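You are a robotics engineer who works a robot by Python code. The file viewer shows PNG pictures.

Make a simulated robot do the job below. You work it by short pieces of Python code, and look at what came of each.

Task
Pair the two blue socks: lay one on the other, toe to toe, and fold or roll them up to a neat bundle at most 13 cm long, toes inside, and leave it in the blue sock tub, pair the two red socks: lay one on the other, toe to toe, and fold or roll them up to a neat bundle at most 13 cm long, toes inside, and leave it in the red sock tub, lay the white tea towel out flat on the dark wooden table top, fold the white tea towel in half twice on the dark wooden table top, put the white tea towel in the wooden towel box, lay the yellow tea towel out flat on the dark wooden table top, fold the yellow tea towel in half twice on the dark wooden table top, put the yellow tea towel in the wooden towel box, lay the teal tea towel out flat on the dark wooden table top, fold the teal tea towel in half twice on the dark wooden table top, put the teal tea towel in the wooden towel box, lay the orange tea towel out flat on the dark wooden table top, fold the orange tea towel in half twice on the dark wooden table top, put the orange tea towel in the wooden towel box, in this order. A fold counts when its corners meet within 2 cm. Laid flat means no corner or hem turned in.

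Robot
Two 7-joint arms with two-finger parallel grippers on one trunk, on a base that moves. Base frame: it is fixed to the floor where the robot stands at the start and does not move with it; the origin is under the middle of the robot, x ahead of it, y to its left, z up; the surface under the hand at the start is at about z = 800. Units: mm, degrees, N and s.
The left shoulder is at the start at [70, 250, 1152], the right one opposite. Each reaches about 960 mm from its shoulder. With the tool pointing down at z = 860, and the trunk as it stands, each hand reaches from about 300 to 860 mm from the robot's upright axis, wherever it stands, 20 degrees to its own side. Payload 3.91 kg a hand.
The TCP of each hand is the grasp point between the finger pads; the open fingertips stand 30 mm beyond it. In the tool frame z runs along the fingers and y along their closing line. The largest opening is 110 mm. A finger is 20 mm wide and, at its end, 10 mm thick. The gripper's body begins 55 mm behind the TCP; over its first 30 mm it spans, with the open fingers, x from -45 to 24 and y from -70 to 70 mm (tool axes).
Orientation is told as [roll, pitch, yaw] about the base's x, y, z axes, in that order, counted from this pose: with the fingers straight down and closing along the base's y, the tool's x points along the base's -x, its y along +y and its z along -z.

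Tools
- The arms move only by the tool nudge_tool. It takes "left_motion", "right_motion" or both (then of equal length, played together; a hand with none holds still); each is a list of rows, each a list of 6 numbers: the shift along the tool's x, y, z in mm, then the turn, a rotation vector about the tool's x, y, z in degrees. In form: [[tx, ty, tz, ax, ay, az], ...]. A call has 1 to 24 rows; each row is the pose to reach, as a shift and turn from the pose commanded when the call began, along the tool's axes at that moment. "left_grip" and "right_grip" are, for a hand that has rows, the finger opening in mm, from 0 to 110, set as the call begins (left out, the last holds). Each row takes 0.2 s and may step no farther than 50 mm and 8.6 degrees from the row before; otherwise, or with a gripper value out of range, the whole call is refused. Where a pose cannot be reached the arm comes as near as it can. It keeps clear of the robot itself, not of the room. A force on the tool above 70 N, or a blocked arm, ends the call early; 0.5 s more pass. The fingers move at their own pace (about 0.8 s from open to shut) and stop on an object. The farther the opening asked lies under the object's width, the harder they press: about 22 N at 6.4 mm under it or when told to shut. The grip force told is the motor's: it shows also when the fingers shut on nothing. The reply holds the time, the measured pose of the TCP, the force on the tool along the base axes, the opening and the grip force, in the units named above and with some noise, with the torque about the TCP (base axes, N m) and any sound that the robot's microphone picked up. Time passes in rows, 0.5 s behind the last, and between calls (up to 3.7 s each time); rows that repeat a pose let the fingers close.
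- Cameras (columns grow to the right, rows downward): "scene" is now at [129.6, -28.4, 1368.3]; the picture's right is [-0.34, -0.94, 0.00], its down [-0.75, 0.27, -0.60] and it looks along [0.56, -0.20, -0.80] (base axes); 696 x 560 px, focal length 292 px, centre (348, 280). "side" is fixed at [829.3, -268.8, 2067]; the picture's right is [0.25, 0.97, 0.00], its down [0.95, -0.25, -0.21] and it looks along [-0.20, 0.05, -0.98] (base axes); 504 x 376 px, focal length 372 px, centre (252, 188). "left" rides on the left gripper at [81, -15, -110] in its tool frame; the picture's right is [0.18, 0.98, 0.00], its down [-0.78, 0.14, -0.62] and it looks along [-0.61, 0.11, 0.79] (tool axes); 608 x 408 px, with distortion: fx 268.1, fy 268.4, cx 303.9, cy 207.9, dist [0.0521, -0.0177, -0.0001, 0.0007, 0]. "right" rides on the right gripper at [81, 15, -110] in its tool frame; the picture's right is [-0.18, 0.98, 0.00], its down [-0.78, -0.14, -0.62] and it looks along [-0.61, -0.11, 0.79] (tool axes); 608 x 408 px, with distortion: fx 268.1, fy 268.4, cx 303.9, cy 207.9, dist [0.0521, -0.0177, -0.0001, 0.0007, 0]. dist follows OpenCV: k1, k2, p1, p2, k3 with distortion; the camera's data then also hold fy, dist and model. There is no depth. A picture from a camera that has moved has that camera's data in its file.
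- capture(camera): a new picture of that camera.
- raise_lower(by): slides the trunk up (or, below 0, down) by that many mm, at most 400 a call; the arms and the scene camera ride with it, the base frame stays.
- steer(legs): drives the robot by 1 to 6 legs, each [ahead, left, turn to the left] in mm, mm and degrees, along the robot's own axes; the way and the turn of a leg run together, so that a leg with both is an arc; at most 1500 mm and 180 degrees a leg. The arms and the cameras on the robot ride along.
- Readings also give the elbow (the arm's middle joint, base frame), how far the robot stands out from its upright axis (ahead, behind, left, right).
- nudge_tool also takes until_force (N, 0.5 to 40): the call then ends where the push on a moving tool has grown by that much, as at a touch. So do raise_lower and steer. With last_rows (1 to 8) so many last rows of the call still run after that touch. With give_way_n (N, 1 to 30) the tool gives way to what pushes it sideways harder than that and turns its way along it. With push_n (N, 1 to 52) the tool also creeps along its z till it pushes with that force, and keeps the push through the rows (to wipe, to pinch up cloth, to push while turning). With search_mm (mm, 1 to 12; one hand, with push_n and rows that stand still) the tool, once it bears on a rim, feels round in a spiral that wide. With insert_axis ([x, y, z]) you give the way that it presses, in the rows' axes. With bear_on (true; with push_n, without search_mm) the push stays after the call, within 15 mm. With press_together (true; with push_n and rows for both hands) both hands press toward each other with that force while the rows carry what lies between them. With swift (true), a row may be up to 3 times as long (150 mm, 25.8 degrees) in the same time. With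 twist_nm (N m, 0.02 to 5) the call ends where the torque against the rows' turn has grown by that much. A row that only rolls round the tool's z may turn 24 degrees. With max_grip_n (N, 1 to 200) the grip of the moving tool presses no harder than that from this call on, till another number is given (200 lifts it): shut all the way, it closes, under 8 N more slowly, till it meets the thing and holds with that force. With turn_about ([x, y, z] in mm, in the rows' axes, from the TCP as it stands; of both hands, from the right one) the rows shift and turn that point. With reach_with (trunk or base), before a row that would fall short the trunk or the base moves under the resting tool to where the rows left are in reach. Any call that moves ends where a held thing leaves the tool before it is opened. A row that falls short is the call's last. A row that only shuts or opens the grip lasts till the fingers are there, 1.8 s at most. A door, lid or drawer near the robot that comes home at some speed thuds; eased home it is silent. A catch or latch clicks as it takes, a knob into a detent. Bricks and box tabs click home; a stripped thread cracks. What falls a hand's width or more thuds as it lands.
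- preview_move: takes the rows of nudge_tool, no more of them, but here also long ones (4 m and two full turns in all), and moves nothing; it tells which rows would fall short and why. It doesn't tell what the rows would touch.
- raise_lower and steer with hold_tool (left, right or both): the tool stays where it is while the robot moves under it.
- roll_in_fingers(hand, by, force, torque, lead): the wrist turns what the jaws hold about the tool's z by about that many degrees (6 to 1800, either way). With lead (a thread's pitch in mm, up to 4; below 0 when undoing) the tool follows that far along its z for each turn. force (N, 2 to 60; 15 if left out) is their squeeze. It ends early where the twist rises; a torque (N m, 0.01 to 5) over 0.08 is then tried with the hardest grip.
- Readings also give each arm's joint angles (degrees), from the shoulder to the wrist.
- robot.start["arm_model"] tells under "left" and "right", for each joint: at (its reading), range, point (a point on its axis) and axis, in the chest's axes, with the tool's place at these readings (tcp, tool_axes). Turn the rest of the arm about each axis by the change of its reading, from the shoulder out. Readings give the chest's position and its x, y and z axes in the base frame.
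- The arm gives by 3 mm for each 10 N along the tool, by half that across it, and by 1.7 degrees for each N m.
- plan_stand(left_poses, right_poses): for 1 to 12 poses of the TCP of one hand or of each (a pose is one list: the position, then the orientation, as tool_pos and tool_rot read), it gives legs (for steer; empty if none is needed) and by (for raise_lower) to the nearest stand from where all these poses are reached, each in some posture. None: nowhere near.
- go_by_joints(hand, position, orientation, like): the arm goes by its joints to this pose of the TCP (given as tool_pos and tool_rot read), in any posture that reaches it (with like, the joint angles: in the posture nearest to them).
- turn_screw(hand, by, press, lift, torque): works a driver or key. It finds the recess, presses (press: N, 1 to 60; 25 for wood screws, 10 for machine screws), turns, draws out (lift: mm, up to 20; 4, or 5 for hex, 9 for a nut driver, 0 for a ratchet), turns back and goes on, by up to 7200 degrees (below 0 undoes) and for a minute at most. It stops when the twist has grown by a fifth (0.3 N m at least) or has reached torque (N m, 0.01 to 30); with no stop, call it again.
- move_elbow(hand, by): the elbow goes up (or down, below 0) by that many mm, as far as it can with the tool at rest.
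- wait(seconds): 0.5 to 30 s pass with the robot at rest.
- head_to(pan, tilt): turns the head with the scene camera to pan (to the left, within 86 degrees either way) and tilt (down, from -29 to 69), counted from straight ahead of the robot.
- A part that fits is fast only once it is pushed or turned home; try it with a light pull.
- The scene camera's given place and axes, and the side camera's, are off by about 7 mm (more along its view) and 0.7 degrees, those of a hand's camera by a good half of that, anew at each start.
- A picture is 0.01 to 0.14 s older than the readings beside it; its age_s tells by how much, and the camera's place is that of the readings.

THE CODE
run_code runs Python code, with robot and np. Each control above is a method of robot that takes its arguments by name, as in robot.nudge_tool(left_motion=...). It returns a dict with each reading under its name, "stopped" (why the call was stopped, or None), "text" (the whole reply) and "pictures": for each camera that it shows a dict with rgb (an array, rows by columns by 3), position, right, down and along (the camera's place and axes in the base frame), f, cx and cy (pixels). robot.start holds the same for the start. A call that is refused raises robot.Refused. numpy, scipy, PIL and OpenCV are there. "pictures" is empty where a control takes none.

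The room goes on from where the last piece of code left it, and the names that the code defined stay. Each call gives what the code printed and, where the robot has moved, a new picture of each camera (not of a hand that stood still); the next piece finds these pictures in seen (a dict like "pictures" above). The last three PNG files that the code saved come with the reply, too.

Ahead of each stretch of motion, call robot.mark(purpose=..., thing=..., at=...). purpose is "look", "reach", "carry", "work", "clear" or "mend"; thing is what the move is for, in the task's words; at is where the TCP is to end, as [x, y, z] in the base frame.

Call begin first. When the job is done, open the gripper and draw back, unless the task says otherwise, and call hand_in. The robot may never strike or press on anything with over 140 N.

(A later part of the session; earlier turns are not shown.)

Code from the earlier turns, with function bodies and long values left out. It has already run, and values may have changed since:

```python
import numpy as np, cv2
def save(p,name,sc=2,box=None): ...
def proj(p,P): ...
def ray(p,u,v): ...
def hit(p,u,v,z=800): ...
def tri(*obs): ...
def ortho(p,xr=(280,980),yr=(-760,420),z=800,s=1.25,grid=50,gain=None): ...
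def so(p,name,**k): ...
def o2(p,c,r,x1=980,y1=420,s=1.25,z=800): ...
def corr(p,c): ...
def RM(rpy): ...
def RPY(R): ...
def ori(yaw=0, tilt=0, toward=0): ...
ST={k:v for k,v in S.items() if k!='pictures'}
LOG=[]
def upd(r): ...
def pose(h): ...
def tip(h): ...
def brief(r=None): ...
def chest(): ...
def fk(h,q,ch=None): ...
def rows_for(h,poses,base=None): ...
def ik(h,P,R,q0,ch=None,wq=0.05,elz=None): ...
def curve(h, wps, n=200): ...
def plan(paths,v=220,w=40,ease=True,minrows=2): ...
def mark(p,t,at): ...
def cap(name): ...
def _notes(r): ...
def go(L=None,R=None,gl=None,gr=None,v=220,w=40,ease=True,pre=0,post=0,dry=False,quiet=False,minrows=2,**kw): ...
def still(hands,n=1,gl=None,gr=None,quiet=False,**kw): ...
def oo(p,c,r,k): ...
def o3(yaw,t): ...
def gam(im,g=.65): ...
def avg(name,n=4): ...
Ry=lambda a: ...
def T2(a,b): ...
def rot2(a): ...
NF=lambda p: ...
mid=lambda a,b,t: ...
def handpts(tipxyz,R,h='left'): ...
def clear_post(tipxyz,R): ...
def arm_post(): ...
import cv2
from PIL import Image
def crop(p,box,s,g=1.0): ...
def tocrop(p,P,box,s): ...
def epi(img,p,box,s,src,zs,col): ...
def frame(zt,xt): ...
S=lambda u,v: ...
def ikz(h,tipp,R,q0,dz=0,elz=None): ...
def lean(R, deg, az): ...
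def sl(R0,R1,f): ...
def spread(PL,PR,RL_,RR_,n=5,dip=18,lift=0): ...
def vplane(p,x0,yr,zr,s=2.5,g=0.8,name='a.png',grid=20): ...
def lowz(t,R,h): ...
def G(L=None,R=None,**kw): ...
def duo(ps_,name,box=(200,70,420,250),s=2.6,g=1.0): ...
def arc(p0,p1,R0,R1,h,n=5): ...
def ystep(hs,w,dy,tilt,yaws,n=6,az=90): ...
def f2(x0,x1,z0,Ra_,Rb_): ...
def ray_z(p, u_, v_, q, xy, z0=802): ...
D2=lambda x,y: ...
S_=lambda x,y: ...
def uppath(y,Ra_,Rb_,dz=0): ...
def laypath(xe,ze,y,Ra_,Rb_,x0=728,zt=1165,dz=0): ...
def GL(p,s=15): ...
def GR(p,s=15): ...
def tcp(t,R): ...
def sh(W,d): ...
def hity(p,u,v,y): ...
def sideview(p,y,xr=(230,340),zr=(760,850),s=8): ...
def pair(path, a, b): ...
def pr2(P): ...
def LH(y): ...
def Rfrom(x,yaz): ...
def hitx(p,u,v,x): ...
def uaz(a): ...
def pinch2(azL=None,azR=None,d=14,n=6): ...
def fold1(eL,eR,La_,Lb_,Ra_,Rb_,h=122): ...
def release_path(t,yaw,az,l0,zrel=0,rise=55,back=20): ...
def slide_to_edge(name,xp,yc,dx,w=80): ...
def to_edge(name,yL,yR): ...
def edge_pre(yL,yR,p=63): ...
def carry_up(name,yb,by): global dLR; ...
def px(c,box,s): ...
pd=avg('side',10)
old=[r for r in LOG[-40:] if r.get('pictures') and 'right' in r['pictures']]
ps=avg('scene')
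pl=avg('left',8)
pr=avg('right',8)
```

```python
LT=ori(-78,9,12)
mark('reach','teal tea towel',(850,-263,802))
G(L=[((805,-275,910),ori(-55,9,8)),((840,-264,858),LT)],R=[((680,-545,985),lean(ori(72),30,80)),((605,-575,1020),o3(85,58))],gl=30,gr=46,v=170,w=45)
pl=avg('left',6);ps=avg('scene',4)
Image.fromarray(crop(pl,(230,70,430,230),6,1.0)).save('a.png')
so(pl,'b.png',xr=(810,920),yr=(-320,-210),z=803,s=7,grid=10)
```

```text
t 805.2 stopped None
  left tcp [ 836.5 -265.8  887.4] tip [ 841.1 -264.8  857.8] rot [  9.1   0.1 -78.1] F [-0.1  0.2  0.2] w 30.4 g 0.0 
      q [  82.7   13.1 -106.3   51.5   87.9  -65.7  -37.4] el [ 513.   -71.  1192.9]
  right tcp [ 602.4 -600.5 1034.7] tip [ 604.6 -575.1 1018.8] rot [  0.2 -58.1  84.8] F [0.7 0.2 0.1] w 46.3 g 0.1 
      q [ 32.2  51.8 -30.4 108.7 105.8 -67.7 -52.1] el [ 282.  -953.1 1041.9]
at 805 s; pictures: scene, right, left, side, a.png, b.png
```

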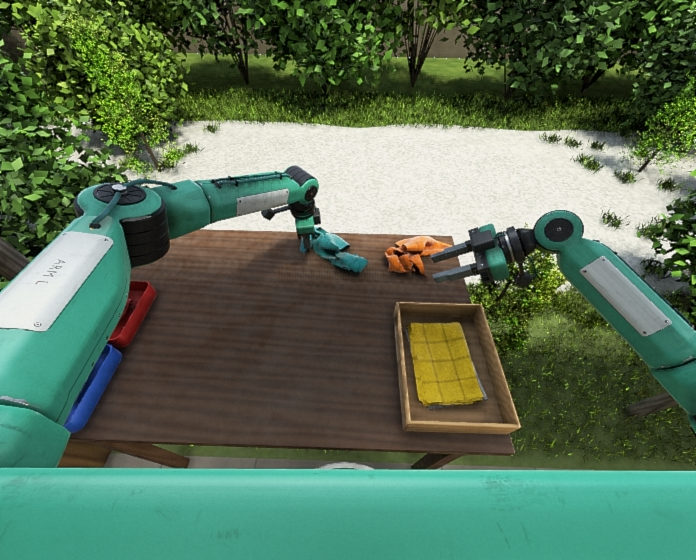

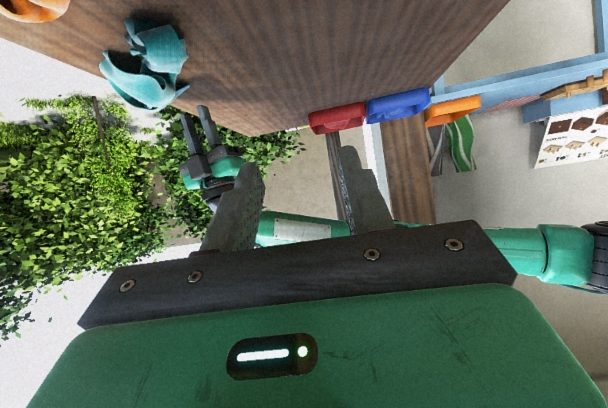

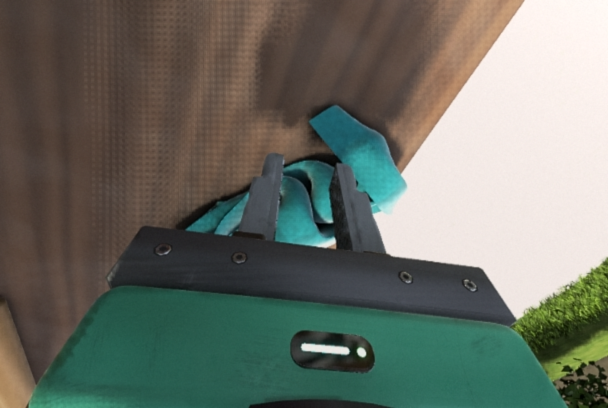

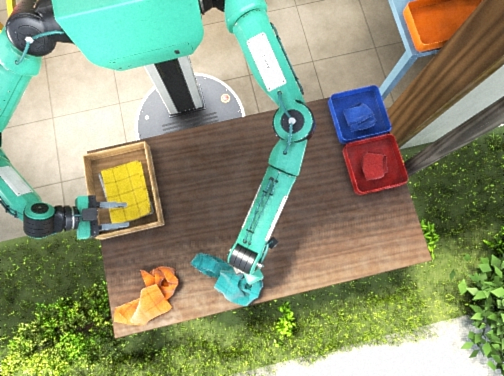

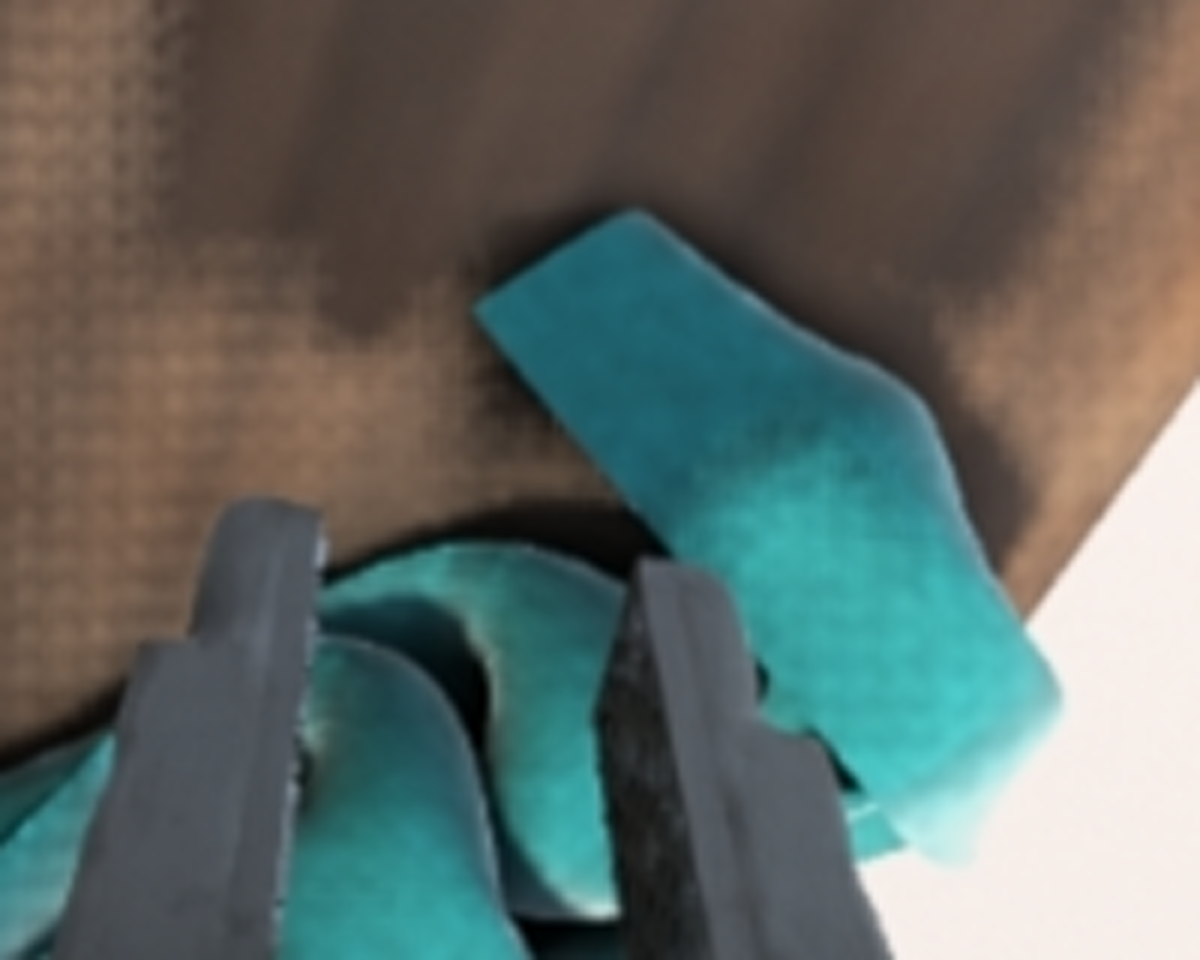

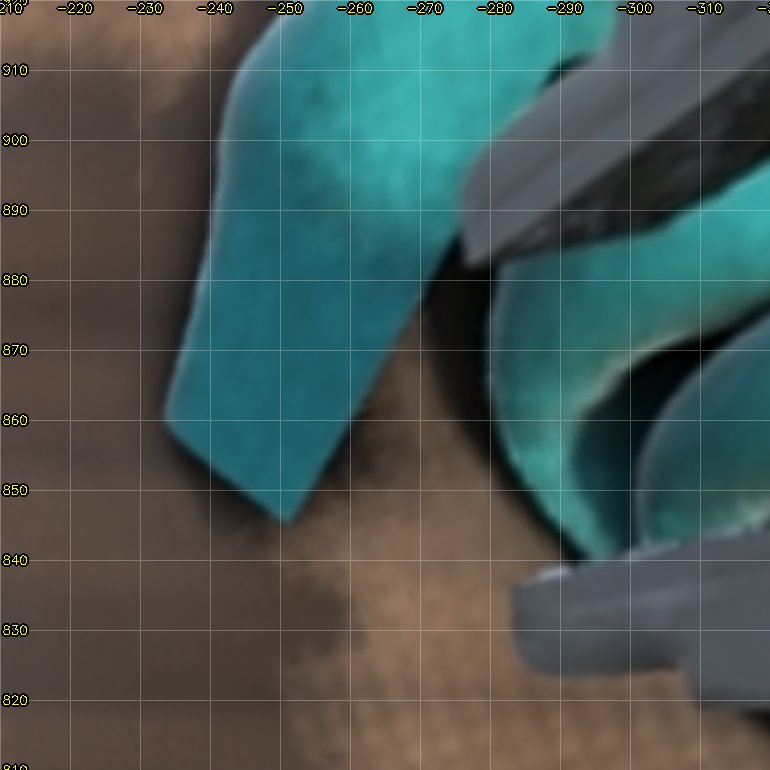

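```python
pr=avg('right',6)
uvc=(230+475/6-.5,70+313/6-.5)
box=(150,65,210,115);im=crop(pr,box,12,.7).copy();box2=(290,225,330,265);im2=crop(ps,box2,15,.8).copy()
for z in (800,810,820,830):
    P=hit(pl,*uvc,z);print(P.round(1));cv2.circle(im,tocrop(pr,P+[0,0,7],box,12),3,(255,0,0),-1);cv2.circle(im2,tocrop(ps,P+[0,0,1],box2,15),3,(255,0,0),-1)
Image.fromarray(np.hstack([im,im2])).save('a.png')
```

```text
[ 846.8 -252.4  800. ]
[ 843.6 -249.3  810. ]
[ 840.5 -246.3  820. ]
[ 837.3 -243.2  830. ]
at 805 s; pictures: a.png
```

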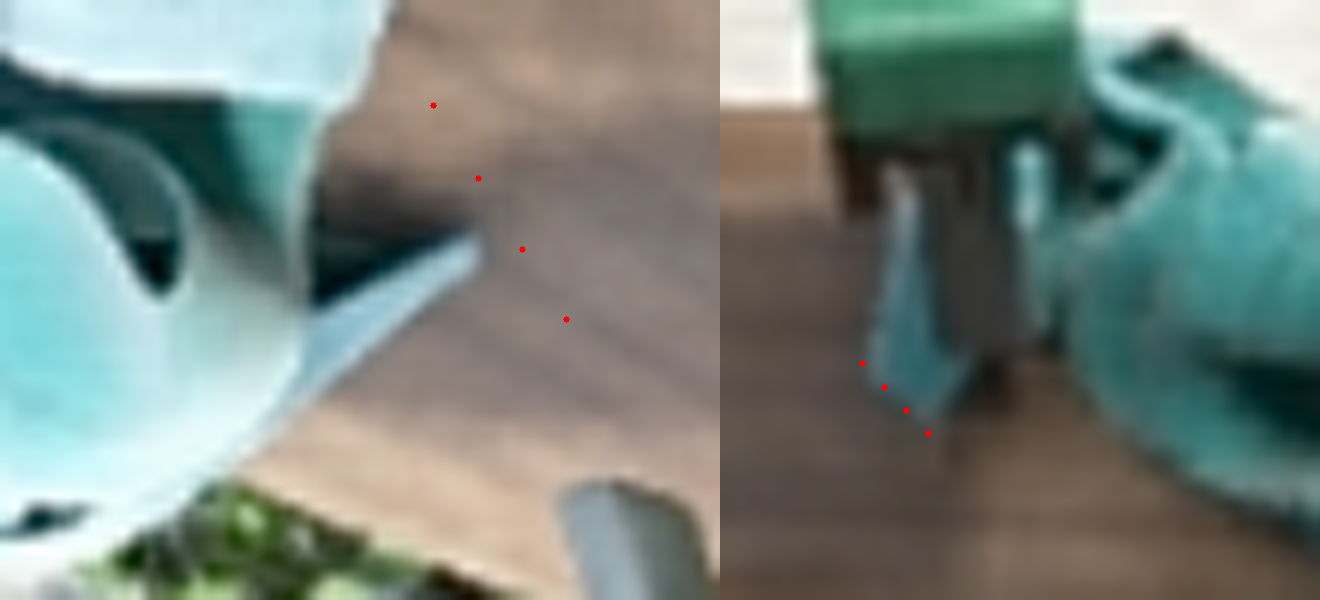

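```python
for ln in (2,3,5):
    LT=ori(-78,ln,12);go(L=[((853,-249,822),LT),((854,-249,798),LT)],dry=True)
```

```text
3 rows; every row is in reach
3 rows; every row is in reach
3 rows; every row is in reach
at 805 s; pictures: scene, side
```

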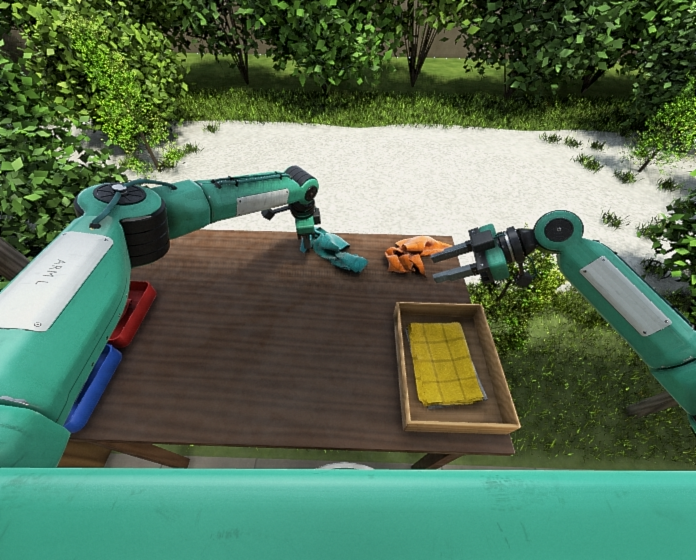

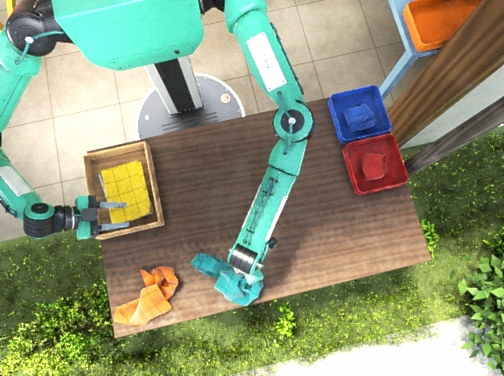

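```python
LT=ori(-78,3,12)
G(L=[((851,-250,832),LT),((853.3,-248.7,807),LT)],v=80,quiet=True)
still(['left'],4,push_n=6)
p1=cap('left')
still(['left'],5,gl=0,push_n=6)
pl=avg('left',2);Image.fromarray(np.hstack([crop(p1,(250,90,420,240),4,.9),crop(pl,(250,90,420,240),4,.9)])).save('a.png')
```

```text
t 808.5 stopped None
  left tcp [ 851.8 -248.7  829.8] tip [ 853.5 -248.5  799.8] rot [  3.2  -0.2 -77.9] F [-1.3  1.   5.8] w 30.4 g 0.1 
      q [  75.2    5.  -101.7   28.5   92.4  -68.   -53.6] el [ 509.1 -127.1 1143.1]
  right tcp [ 602.  -600.5 1034.8] tip [ 604.2 -575.1 1018.9] rot [  0.2 -58.1  84.9] F [0.8 0.3 0.3] w 46.3 g 0.0 
      q [ 32.2  51.8 -30.5 108.6 105.8 -67.8 -52.1] el [ 283.  -953.1 1042.1]
t 809.9 stopped None
  left tcp [ 853.  -249.2  830.3] tip [ 854.8 -248.9  800.4] rot [  3.4  -0.1 -77.9] F [1.5 0.8 6.4] w 0.0 g 16.2 
      q [  75.2    5.  -101.8   28.4   92.3  -67.8  -53.5] el [ 509.1 -128.1 1143. ]
  right tcp [ 602.2 -600.5 1034.8] tip [ 604.4 -575.1 1018.9] rot [  0.2 -58.1  84.9] F [0.8 0.2 0.1] w 46.3 g 0.0 
      q [ 32.2  51.8 -30.5 108.6 105.8 -67.8 -52.1] el [ 283.  -953.1 1042.1]
at 810 s; pictures: scene, left, side, a.png
```

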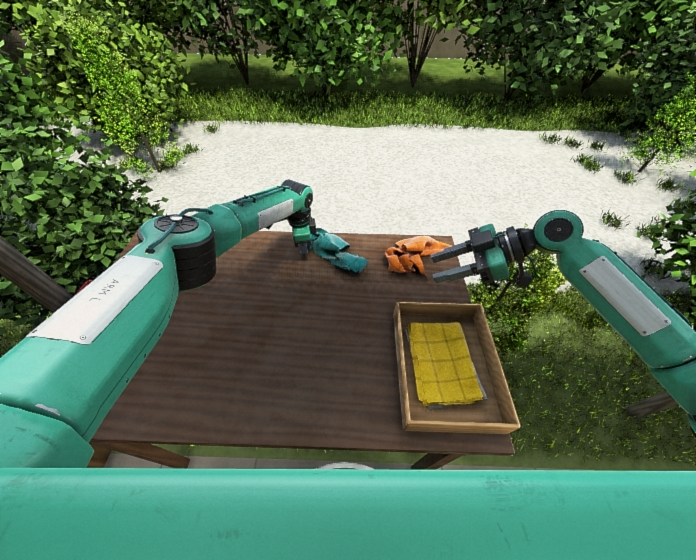

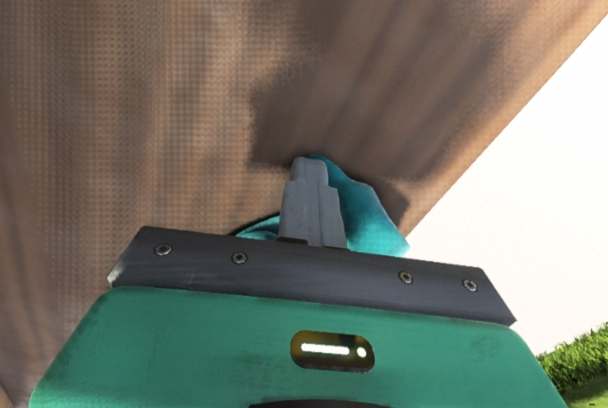

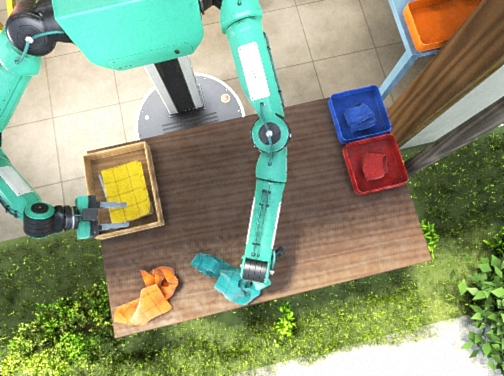

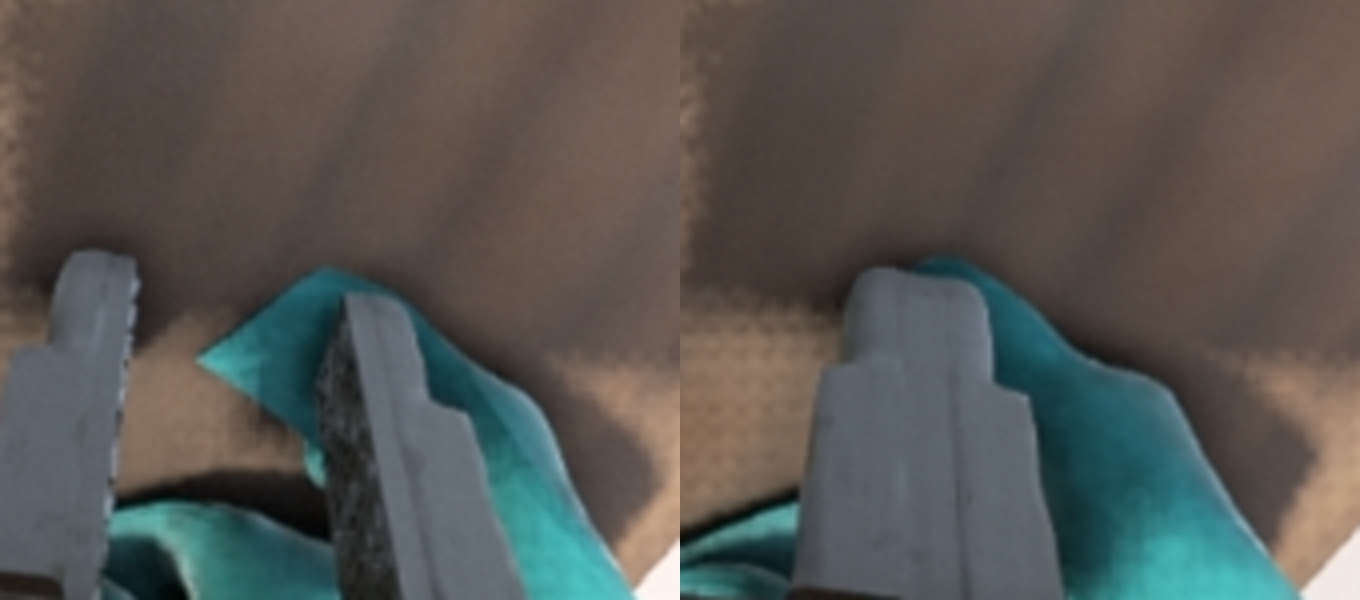

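```python
mark('mend','teal tea towel',(848,-249,802))
LT=ori(-78,8,12)
G(L=[((854,-249,812),ori(-78,4,12)),((846,-250,828),LT)],v=60,quiet=True)
still(['left'],1,gl=28)
pl=avg('left',4)
Image.fromarray(crop(pl,(250,90,420,240),6,.9)).save('a.png')
so(pl,'b.png',xr=(810,900),yr=(-300,-210),z=801,s=8,grid=10)
```

```text
t 812.4 stopped None
  left tcp [ 841.2 -250.5  855.2] tip [ 845.  -249.7  825.4] rot [  7.4  -0.1 -78. ] F [0.  0.2 0.4] w 28.1 g 0.0 
      q [  78.7   12.1 -103.6   45.4   87.4  -65.5  -42.3] el [ 510.  -78. 1167.]
  right tcp [ 602.5 -600.5 1034.7] tip [ 604.7 -575.1 1018.8] rot [  0.2 -58.1  84.8] F [0.7 0.3 0. ] w 46.3 g 0.0 
      q [ 32.2  51.8 -30.4 108.7 105.8 -67.8 -52.1] el [ 283.  -953.1 1042.1]
at 812 s; pictures: scene, left, side, a.png, b.png
```

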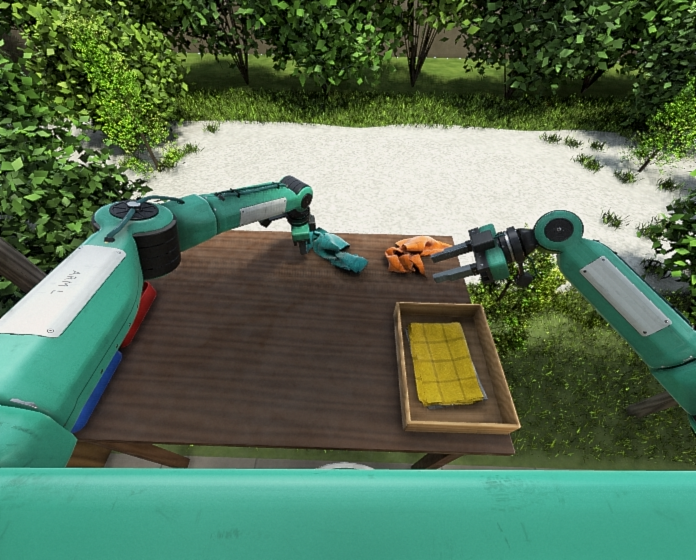

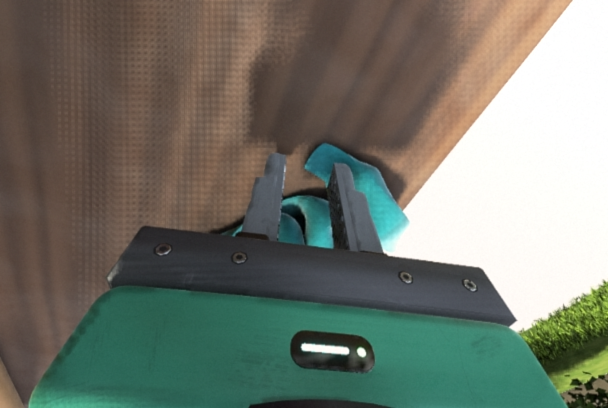

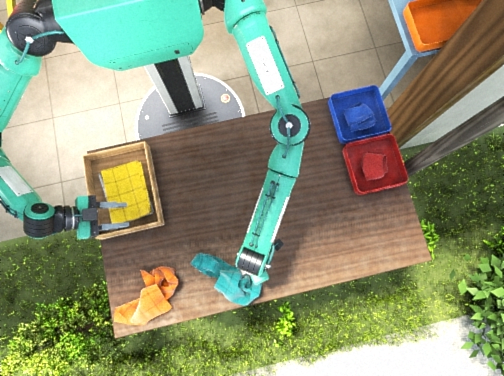

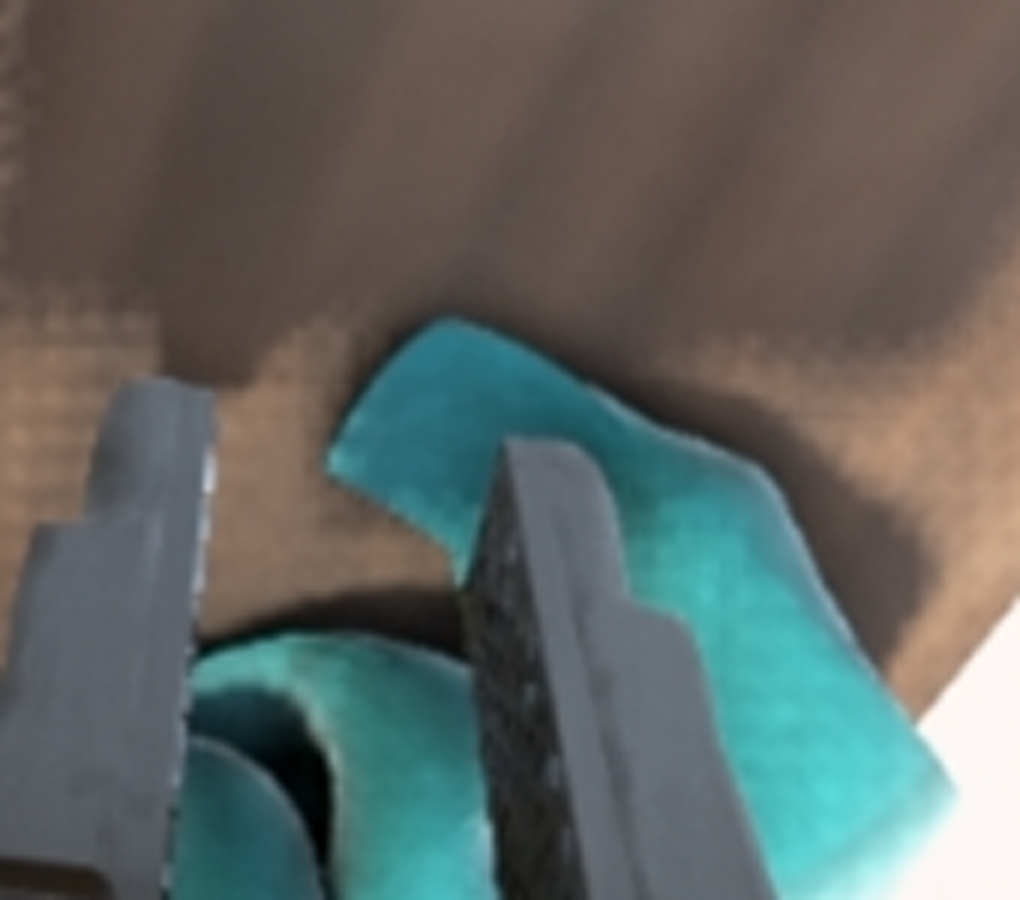

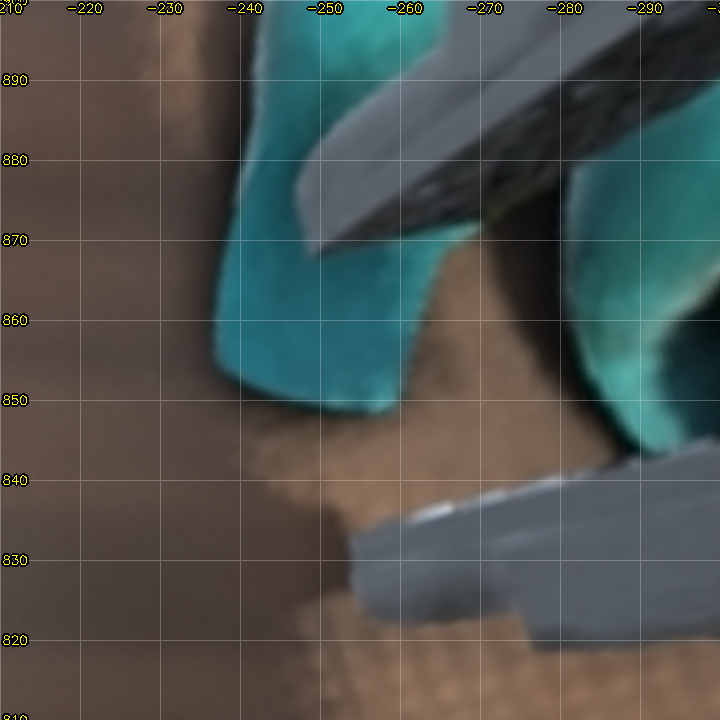

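```python
LT=ori(-76,7,14)
G(L=[((854,-250,818),LT),((855,-250,805),LT)],v=70,quiet=True)
still(['left'],3,push_n=6)
p1=cap('left')
go(L=[(tip('left')+[0,0,-0.5],ori(-76,11,14))],gl=0,w=8,ease=False,post=2,push_n=6)
pl=avg('left',2);Image.fromarray(np.hstack([crop(p1,(250,90,420,240),4,.9),crop(pl,(250,90,420,240),4,.9)])).save('a.png')
```

```text
t 814.2 stopped None
  left tcp [ 851.6 -250.4  831.4] tip [ 855.3 -249.5  801.6] rot [  7.2   0.  -76.2] F [-1.8  0.1  6.3] w 28.1 g 1.0 
      q [  75.7    7.9 -102.3   35.8   87.8  -64.8  -45.8] el [ 509.1 -107.1 1146. ]
  right tcp [ 601.7 -600.6 1035.1] tip [ 603.9 -575.2 1019.2] rot [  0.1 -58.1  84.9] F [1.1 0.2 0. ] w 46.3 g 0.0 
      q [ 32.2  51.8 -30.4 108.6 105.8 -67.8 -52.1] el [ 283.  -953.1 1042.1]
t 815.4 stopped None
  left tcp [ 850.4 -251.4  830.7] tip [ 856.  -250.1  801.3] rot [ 11.1  -0.2 -75.8] F [0.  0.4 7.1] w 1.8 g 22.4 
      q [  76.4   10.2 -103.9   41.9   84.   -61.5  -39.8] el [ 508.   -91.  1151.1]
  right tcp [ 602.5 -600.8 1034.8] tip [ 604.7 -575.4 1018.9] rot [  0.2 -58.1  84.9] F [0.8 0.2 0. ] w 46.3 g 0.2 
      q [ 32.3  51.8 -30.5 108.6 105.8 -67.8 -52.1] el [ 283.  -953.1 1042.1]
at 815 s; pictures: scene, left, side, a.png
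```

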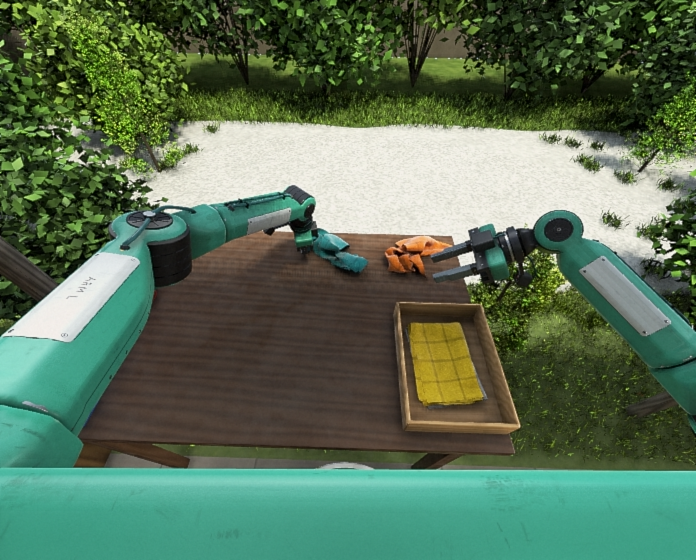

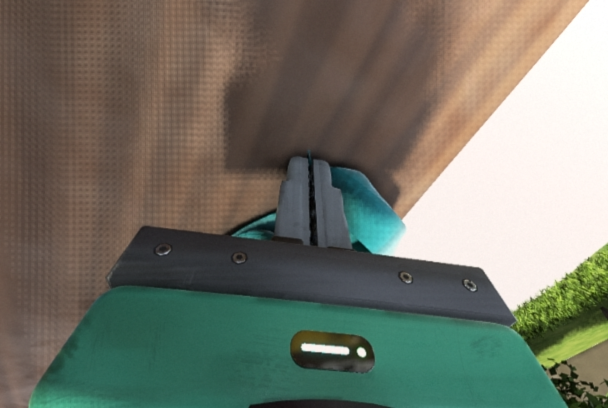

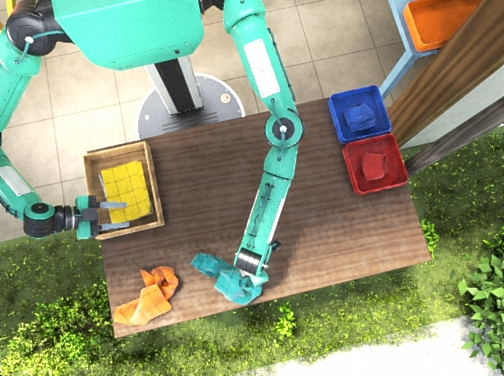

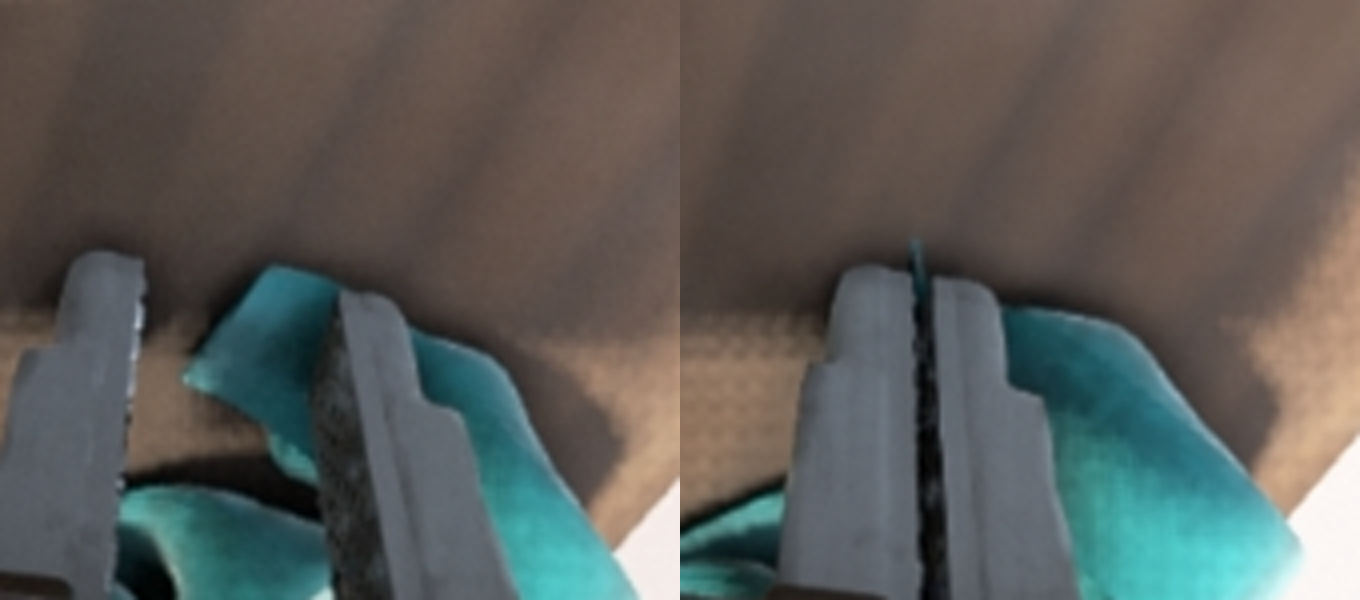

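```python
mark('work','teal tea towel',(660,-265,1280))
G(L=[((850,-253,880),ori(-78,11,12)),((805,-268,1080),lean(ori(-82),11,0)),((735,-268,1230),GL(11,5)),((708,-265,1282),GL(12,8))],v=230,w=45)
upd(robot.steer(legs=[[-52,0,0]]));print(ST['robot x, y, heading'],ST['stopped'])
for i in range(8): _=cap('scene')
ps=cap('scene');pr=cap('right');pl=cap('left');pd=cap('side')
Image.fromarray(np.hstack([crop(ps,(230,90,380,330),4,.6),crop(pr,(220,0,400,240),4,.8)])).save('a.png')
Image.fromarray(np.hstack([crop(pl,(200,0,400,180),4,.6),crop(pd,(190,150,280,240),8,1.1)])).save('b.png')
```

```text
t 818.5 stopped None
  left tcp [ 702.4 -260.3 1308.3] tip [ 708.4 -264.4 1279.2] rot [ 11.7  -7.6 -91.6] F [-0.2  0.4  0. ] w 1.8 g 21.8 
      q [112.6  31.6 -86.9  85.  103.2 -93.1 -35.7] el [ 445.9   49.1 1385.9]
  right tcp [ 603.  -600.4 1034.5] tip [ 605.2 -575.  1018.6] rot [  0.3 -58.1  84.8] F [1.1 0.1 0.1] w 46.3 g 0.1 
      q [ 32.2  51.7 -30.5 108.5 105.8 -67.8 -52.3] el [ 283.  -953.1 1042.1]
[5.6, -399.0, 0.5] None
at 823 s; pictures: scene, right, left, side, a.png, b.png
```

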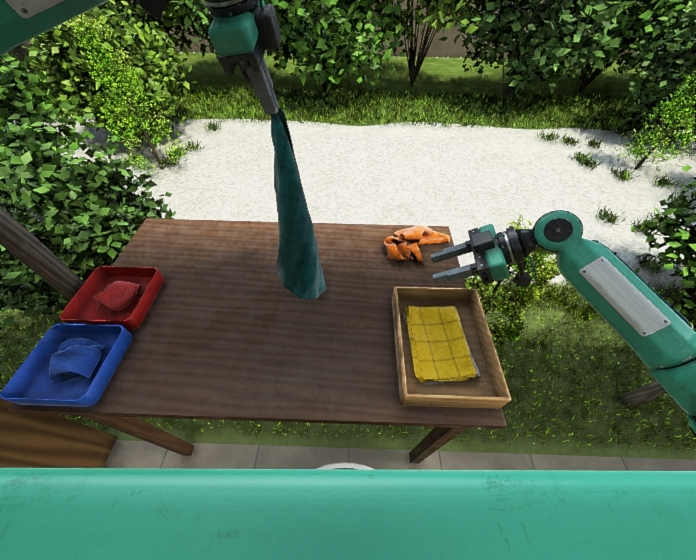

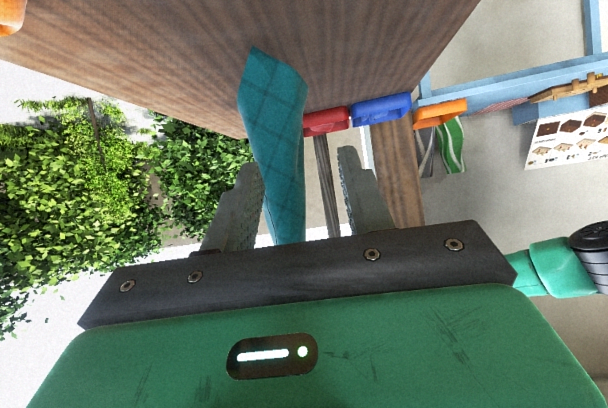

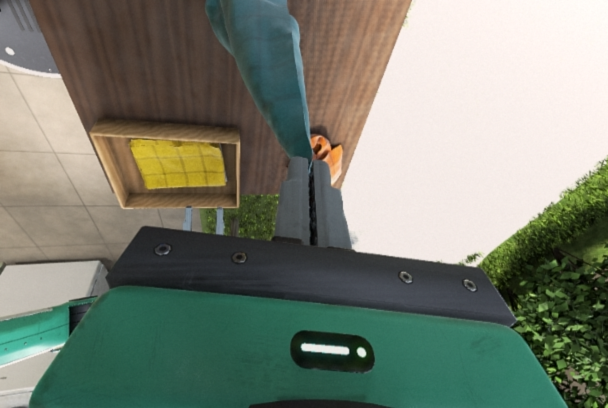

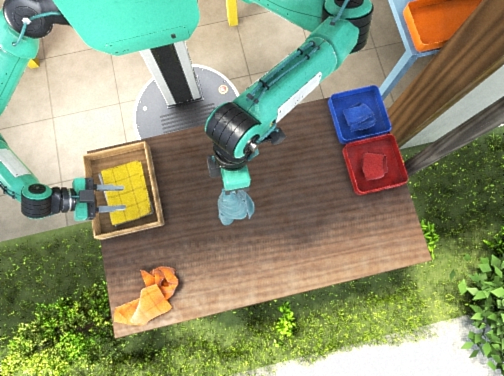

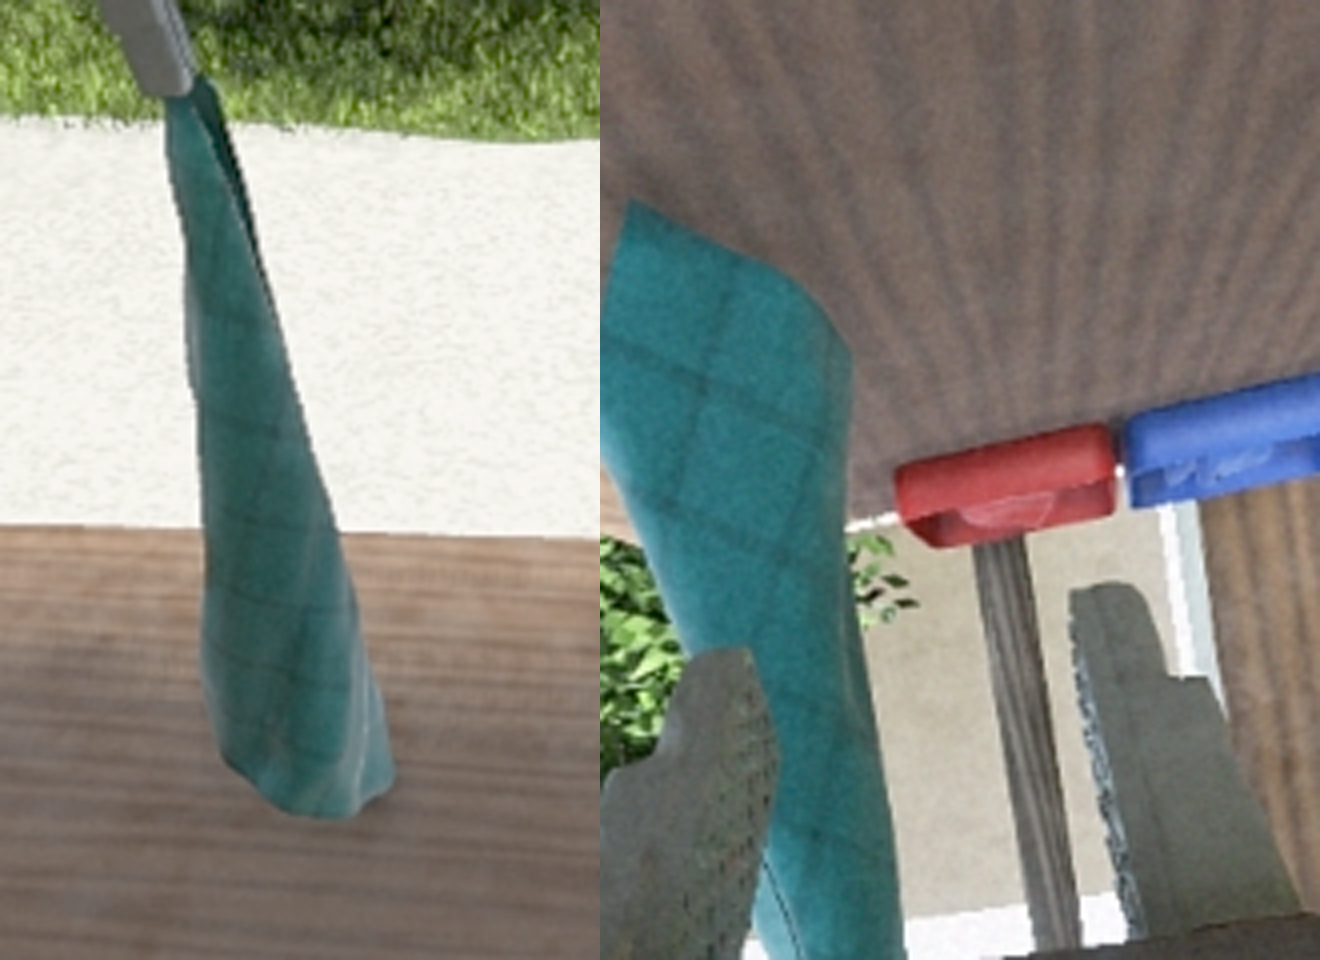

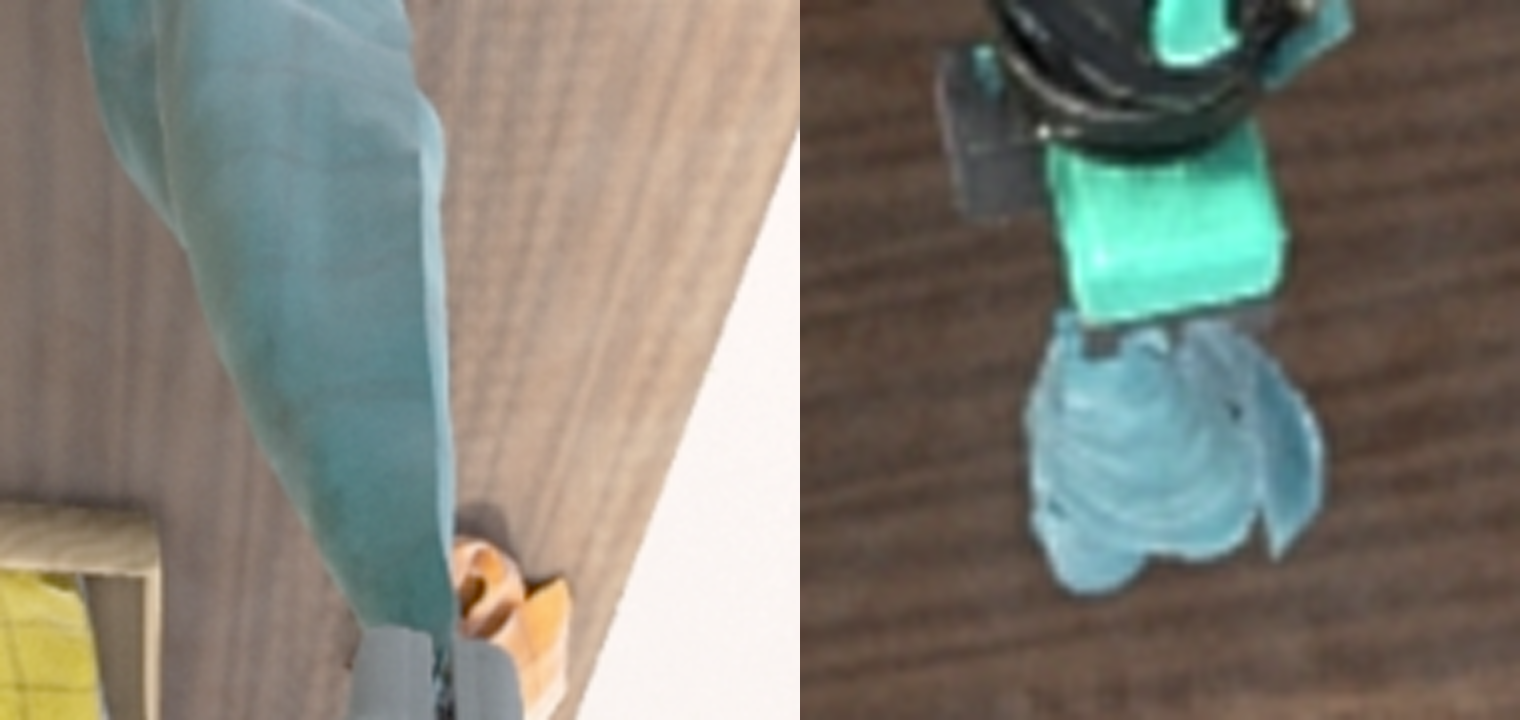

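```python
ps=avg('scene',4);pr=avg('right',4);pl=avg('left',4);pd=avg('side',6);print(tip('left'))
for z in (850,900,950,1000,1030):
    P=hit(pd,249.4,219,z);print(P.round(),np.linalg.norm(P-tip('left')).round(),proj(pl,P).round(),proj(ps,P).round(),proj(pr,P).round())
print(tri((pr,252,47),(ps,327,287)))
Image.fromarray(np.hstack([crop(ps,(255,100,345,310),4.5,.55),crop(pr,(225,35,325,245),4.5,.6),crop(pl,(195,0,335,210),4.5,.7)])).save('a.png')
```

```text
[ 658.3 -264.2 1278.9]
[ 683. -241.  850.] 430.0 [275.  -9.] [293. 270.] [251.  87.]
[ 689. -242.  900.] 381.0 [283.  -1.] [291. 256.] [252. 116.]
[ 695. -243.  950.] 332.0 [292.   9.] [289. 241.] [254. 145.]
[ 701. -244. 1000.] 283.0 [302.  21.] [287. 224.] [255. 172.]
[ 705. -245. 1030.] 254.0 [310.  29.] [286. 213.] [256. 188.]
(array([ 638.1, -338.5,  833.5]), [1.2072038041914597, 1.2072038041915736])
at 829 s; pictures: a.png
```

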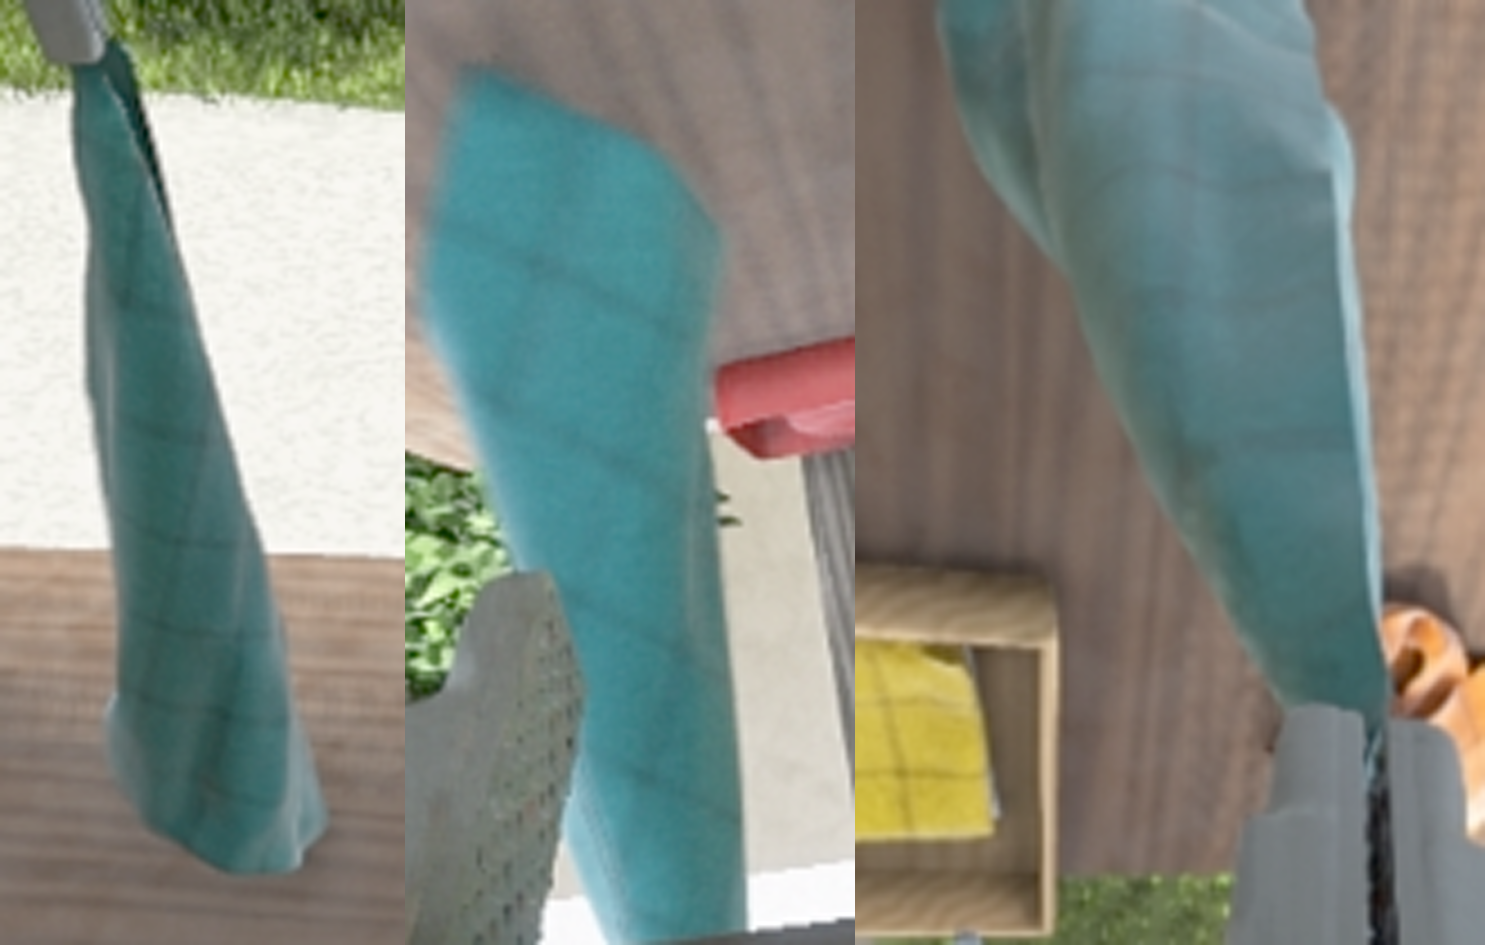

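```python
mark('reach','teal tea towel',(640,-340,1010))
for ye in (108,102,96):
    WL=[((662,-272,1279),LH(-45)),((668,-285,1279),LH(5)),((674,-298,1279),LH(55)),((678,-305,1279),LH(ye))]
    WR=[((545,-545,1024),o3(68,63)),((535,-495,1030),o3(48,68)),((528,-430,1038),o3(26,73)),((528,-365,1046),o3(6,77))]
    r=go(L=WL,R=WR,v=150,w=45,dry=True)
    if 'every row' in r['text']: break
print(ye)
G(L=WL,R=WR,v=150,w=45,gr=34)
for i in range(14): _=cap('scene')
ps=cap('scene');pr=cap('right');pl=cap('left');pd=cap('side')
Image.fromarray(np.hstack([crop(ps,(260,100,380,320),4.5,.55),crop(pr,(260,10,440,230),4.5,.6)])).save('a.png')
Image.fromarray(np.hstack([crop(pl,(240,10,410,190),4,.7),crop(pd,(185,150,275,240),8,1.1)])).save('b.png')
```

```text
25 rows; left hand would fall short: row 22, 23, 24 (row 22: joint 7 at its end (1 is at the shoulder); short by 0.0 mm and 36.0 degrees; another posture of the arm reaches the last pose; with reach_with the robot looks for a place from which the rows are in reach)
25 rows; left hand would fall short: row 22, 23, 24 (row 22: joint 7 at its end (1 is at the shoulder); short by 0.0 mm and 42.0 degrees; another posture of the arm reaches the last pose; with reach_with the robot looks for a place from which the rows are in reach)
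24 rows; left hand would fall short: row 23, 24 (row 23: joint 7 at its end (1 is at the shoulder); short by 0.0 mm and 39.0 degrees; another posture of the arm reaches the last pose; with reach_with the robot looks for a place from which the rows are in reach)
96
Traceback (most recent call last):
  File "code303", line 8, in <module>
    G(L=WL,R=WR,v=150,w=45,gr=34)
    ~^^^^^^^^^^^^^^^^^^^^^^^^^^^^
  File "code121", line 6, in G
    if 'every row' not in r['text']: raise RuntimeError(r['text'][:700])
                                     ^^^^^^^^^^^^^^^^^^^^^^^^^^^^^^^^^^^
RuntimeError: left hand would fall short: row 23, 24 (row 23: joint 7 at its end (1 is at the shoulder); short by 0.0 mm and 39.0 degrees; another posture of the arm reaches the last pose; with reach_with the robot looks for a place from which the rows are in reach)
at 829 s; pictures: scene, side
```

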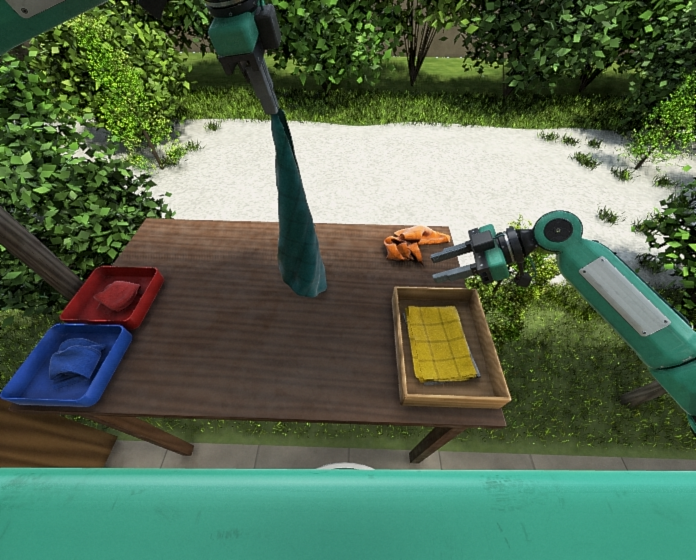

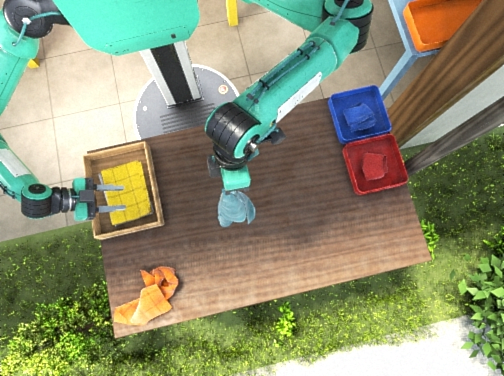

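```python
brief()
```

```text
t 820.2 stopped None
  left tcp [ 652.2 -260.2 1308. ] tip [ 658.3 -264.2 1278.9] rot [ 11.9  -7.5 -91.5] F [-0.1  0.  -0.1] w 1.8 g 22.1 
      q [112.6  31.6 -86.9  85.1 103.  -92.9 -35.6] el [ 394.1   48.7 1386. ]
  right tcp [ 552.8 -600.5 1034.4] tip [ 555.  -575.1 1018.5] rot [  0.3 -58.1  84.8] F [ 0.8  0.8 -0.4] w 46.3 g 0.2 
      q [ 32.2  51.7 -30.5 108.4 105.7 -67.8 -52.3] el [ 232.1 -953.  1041.9]
at 829 s; pictures: none, as the robot has not moved
```

```python
ps=avg('scene',3);pd=avg('side',3);pr=avg('right',3);pl=avg('left',3)
save(ps,'a.png',2)
save(pd,'b.png',2.4)
save(np.vstack([pl['rgb'],pr['rgb']]),'c.png',1.6)
```

```text
at 829 s; pictures: a.png, b.png, c.png
```

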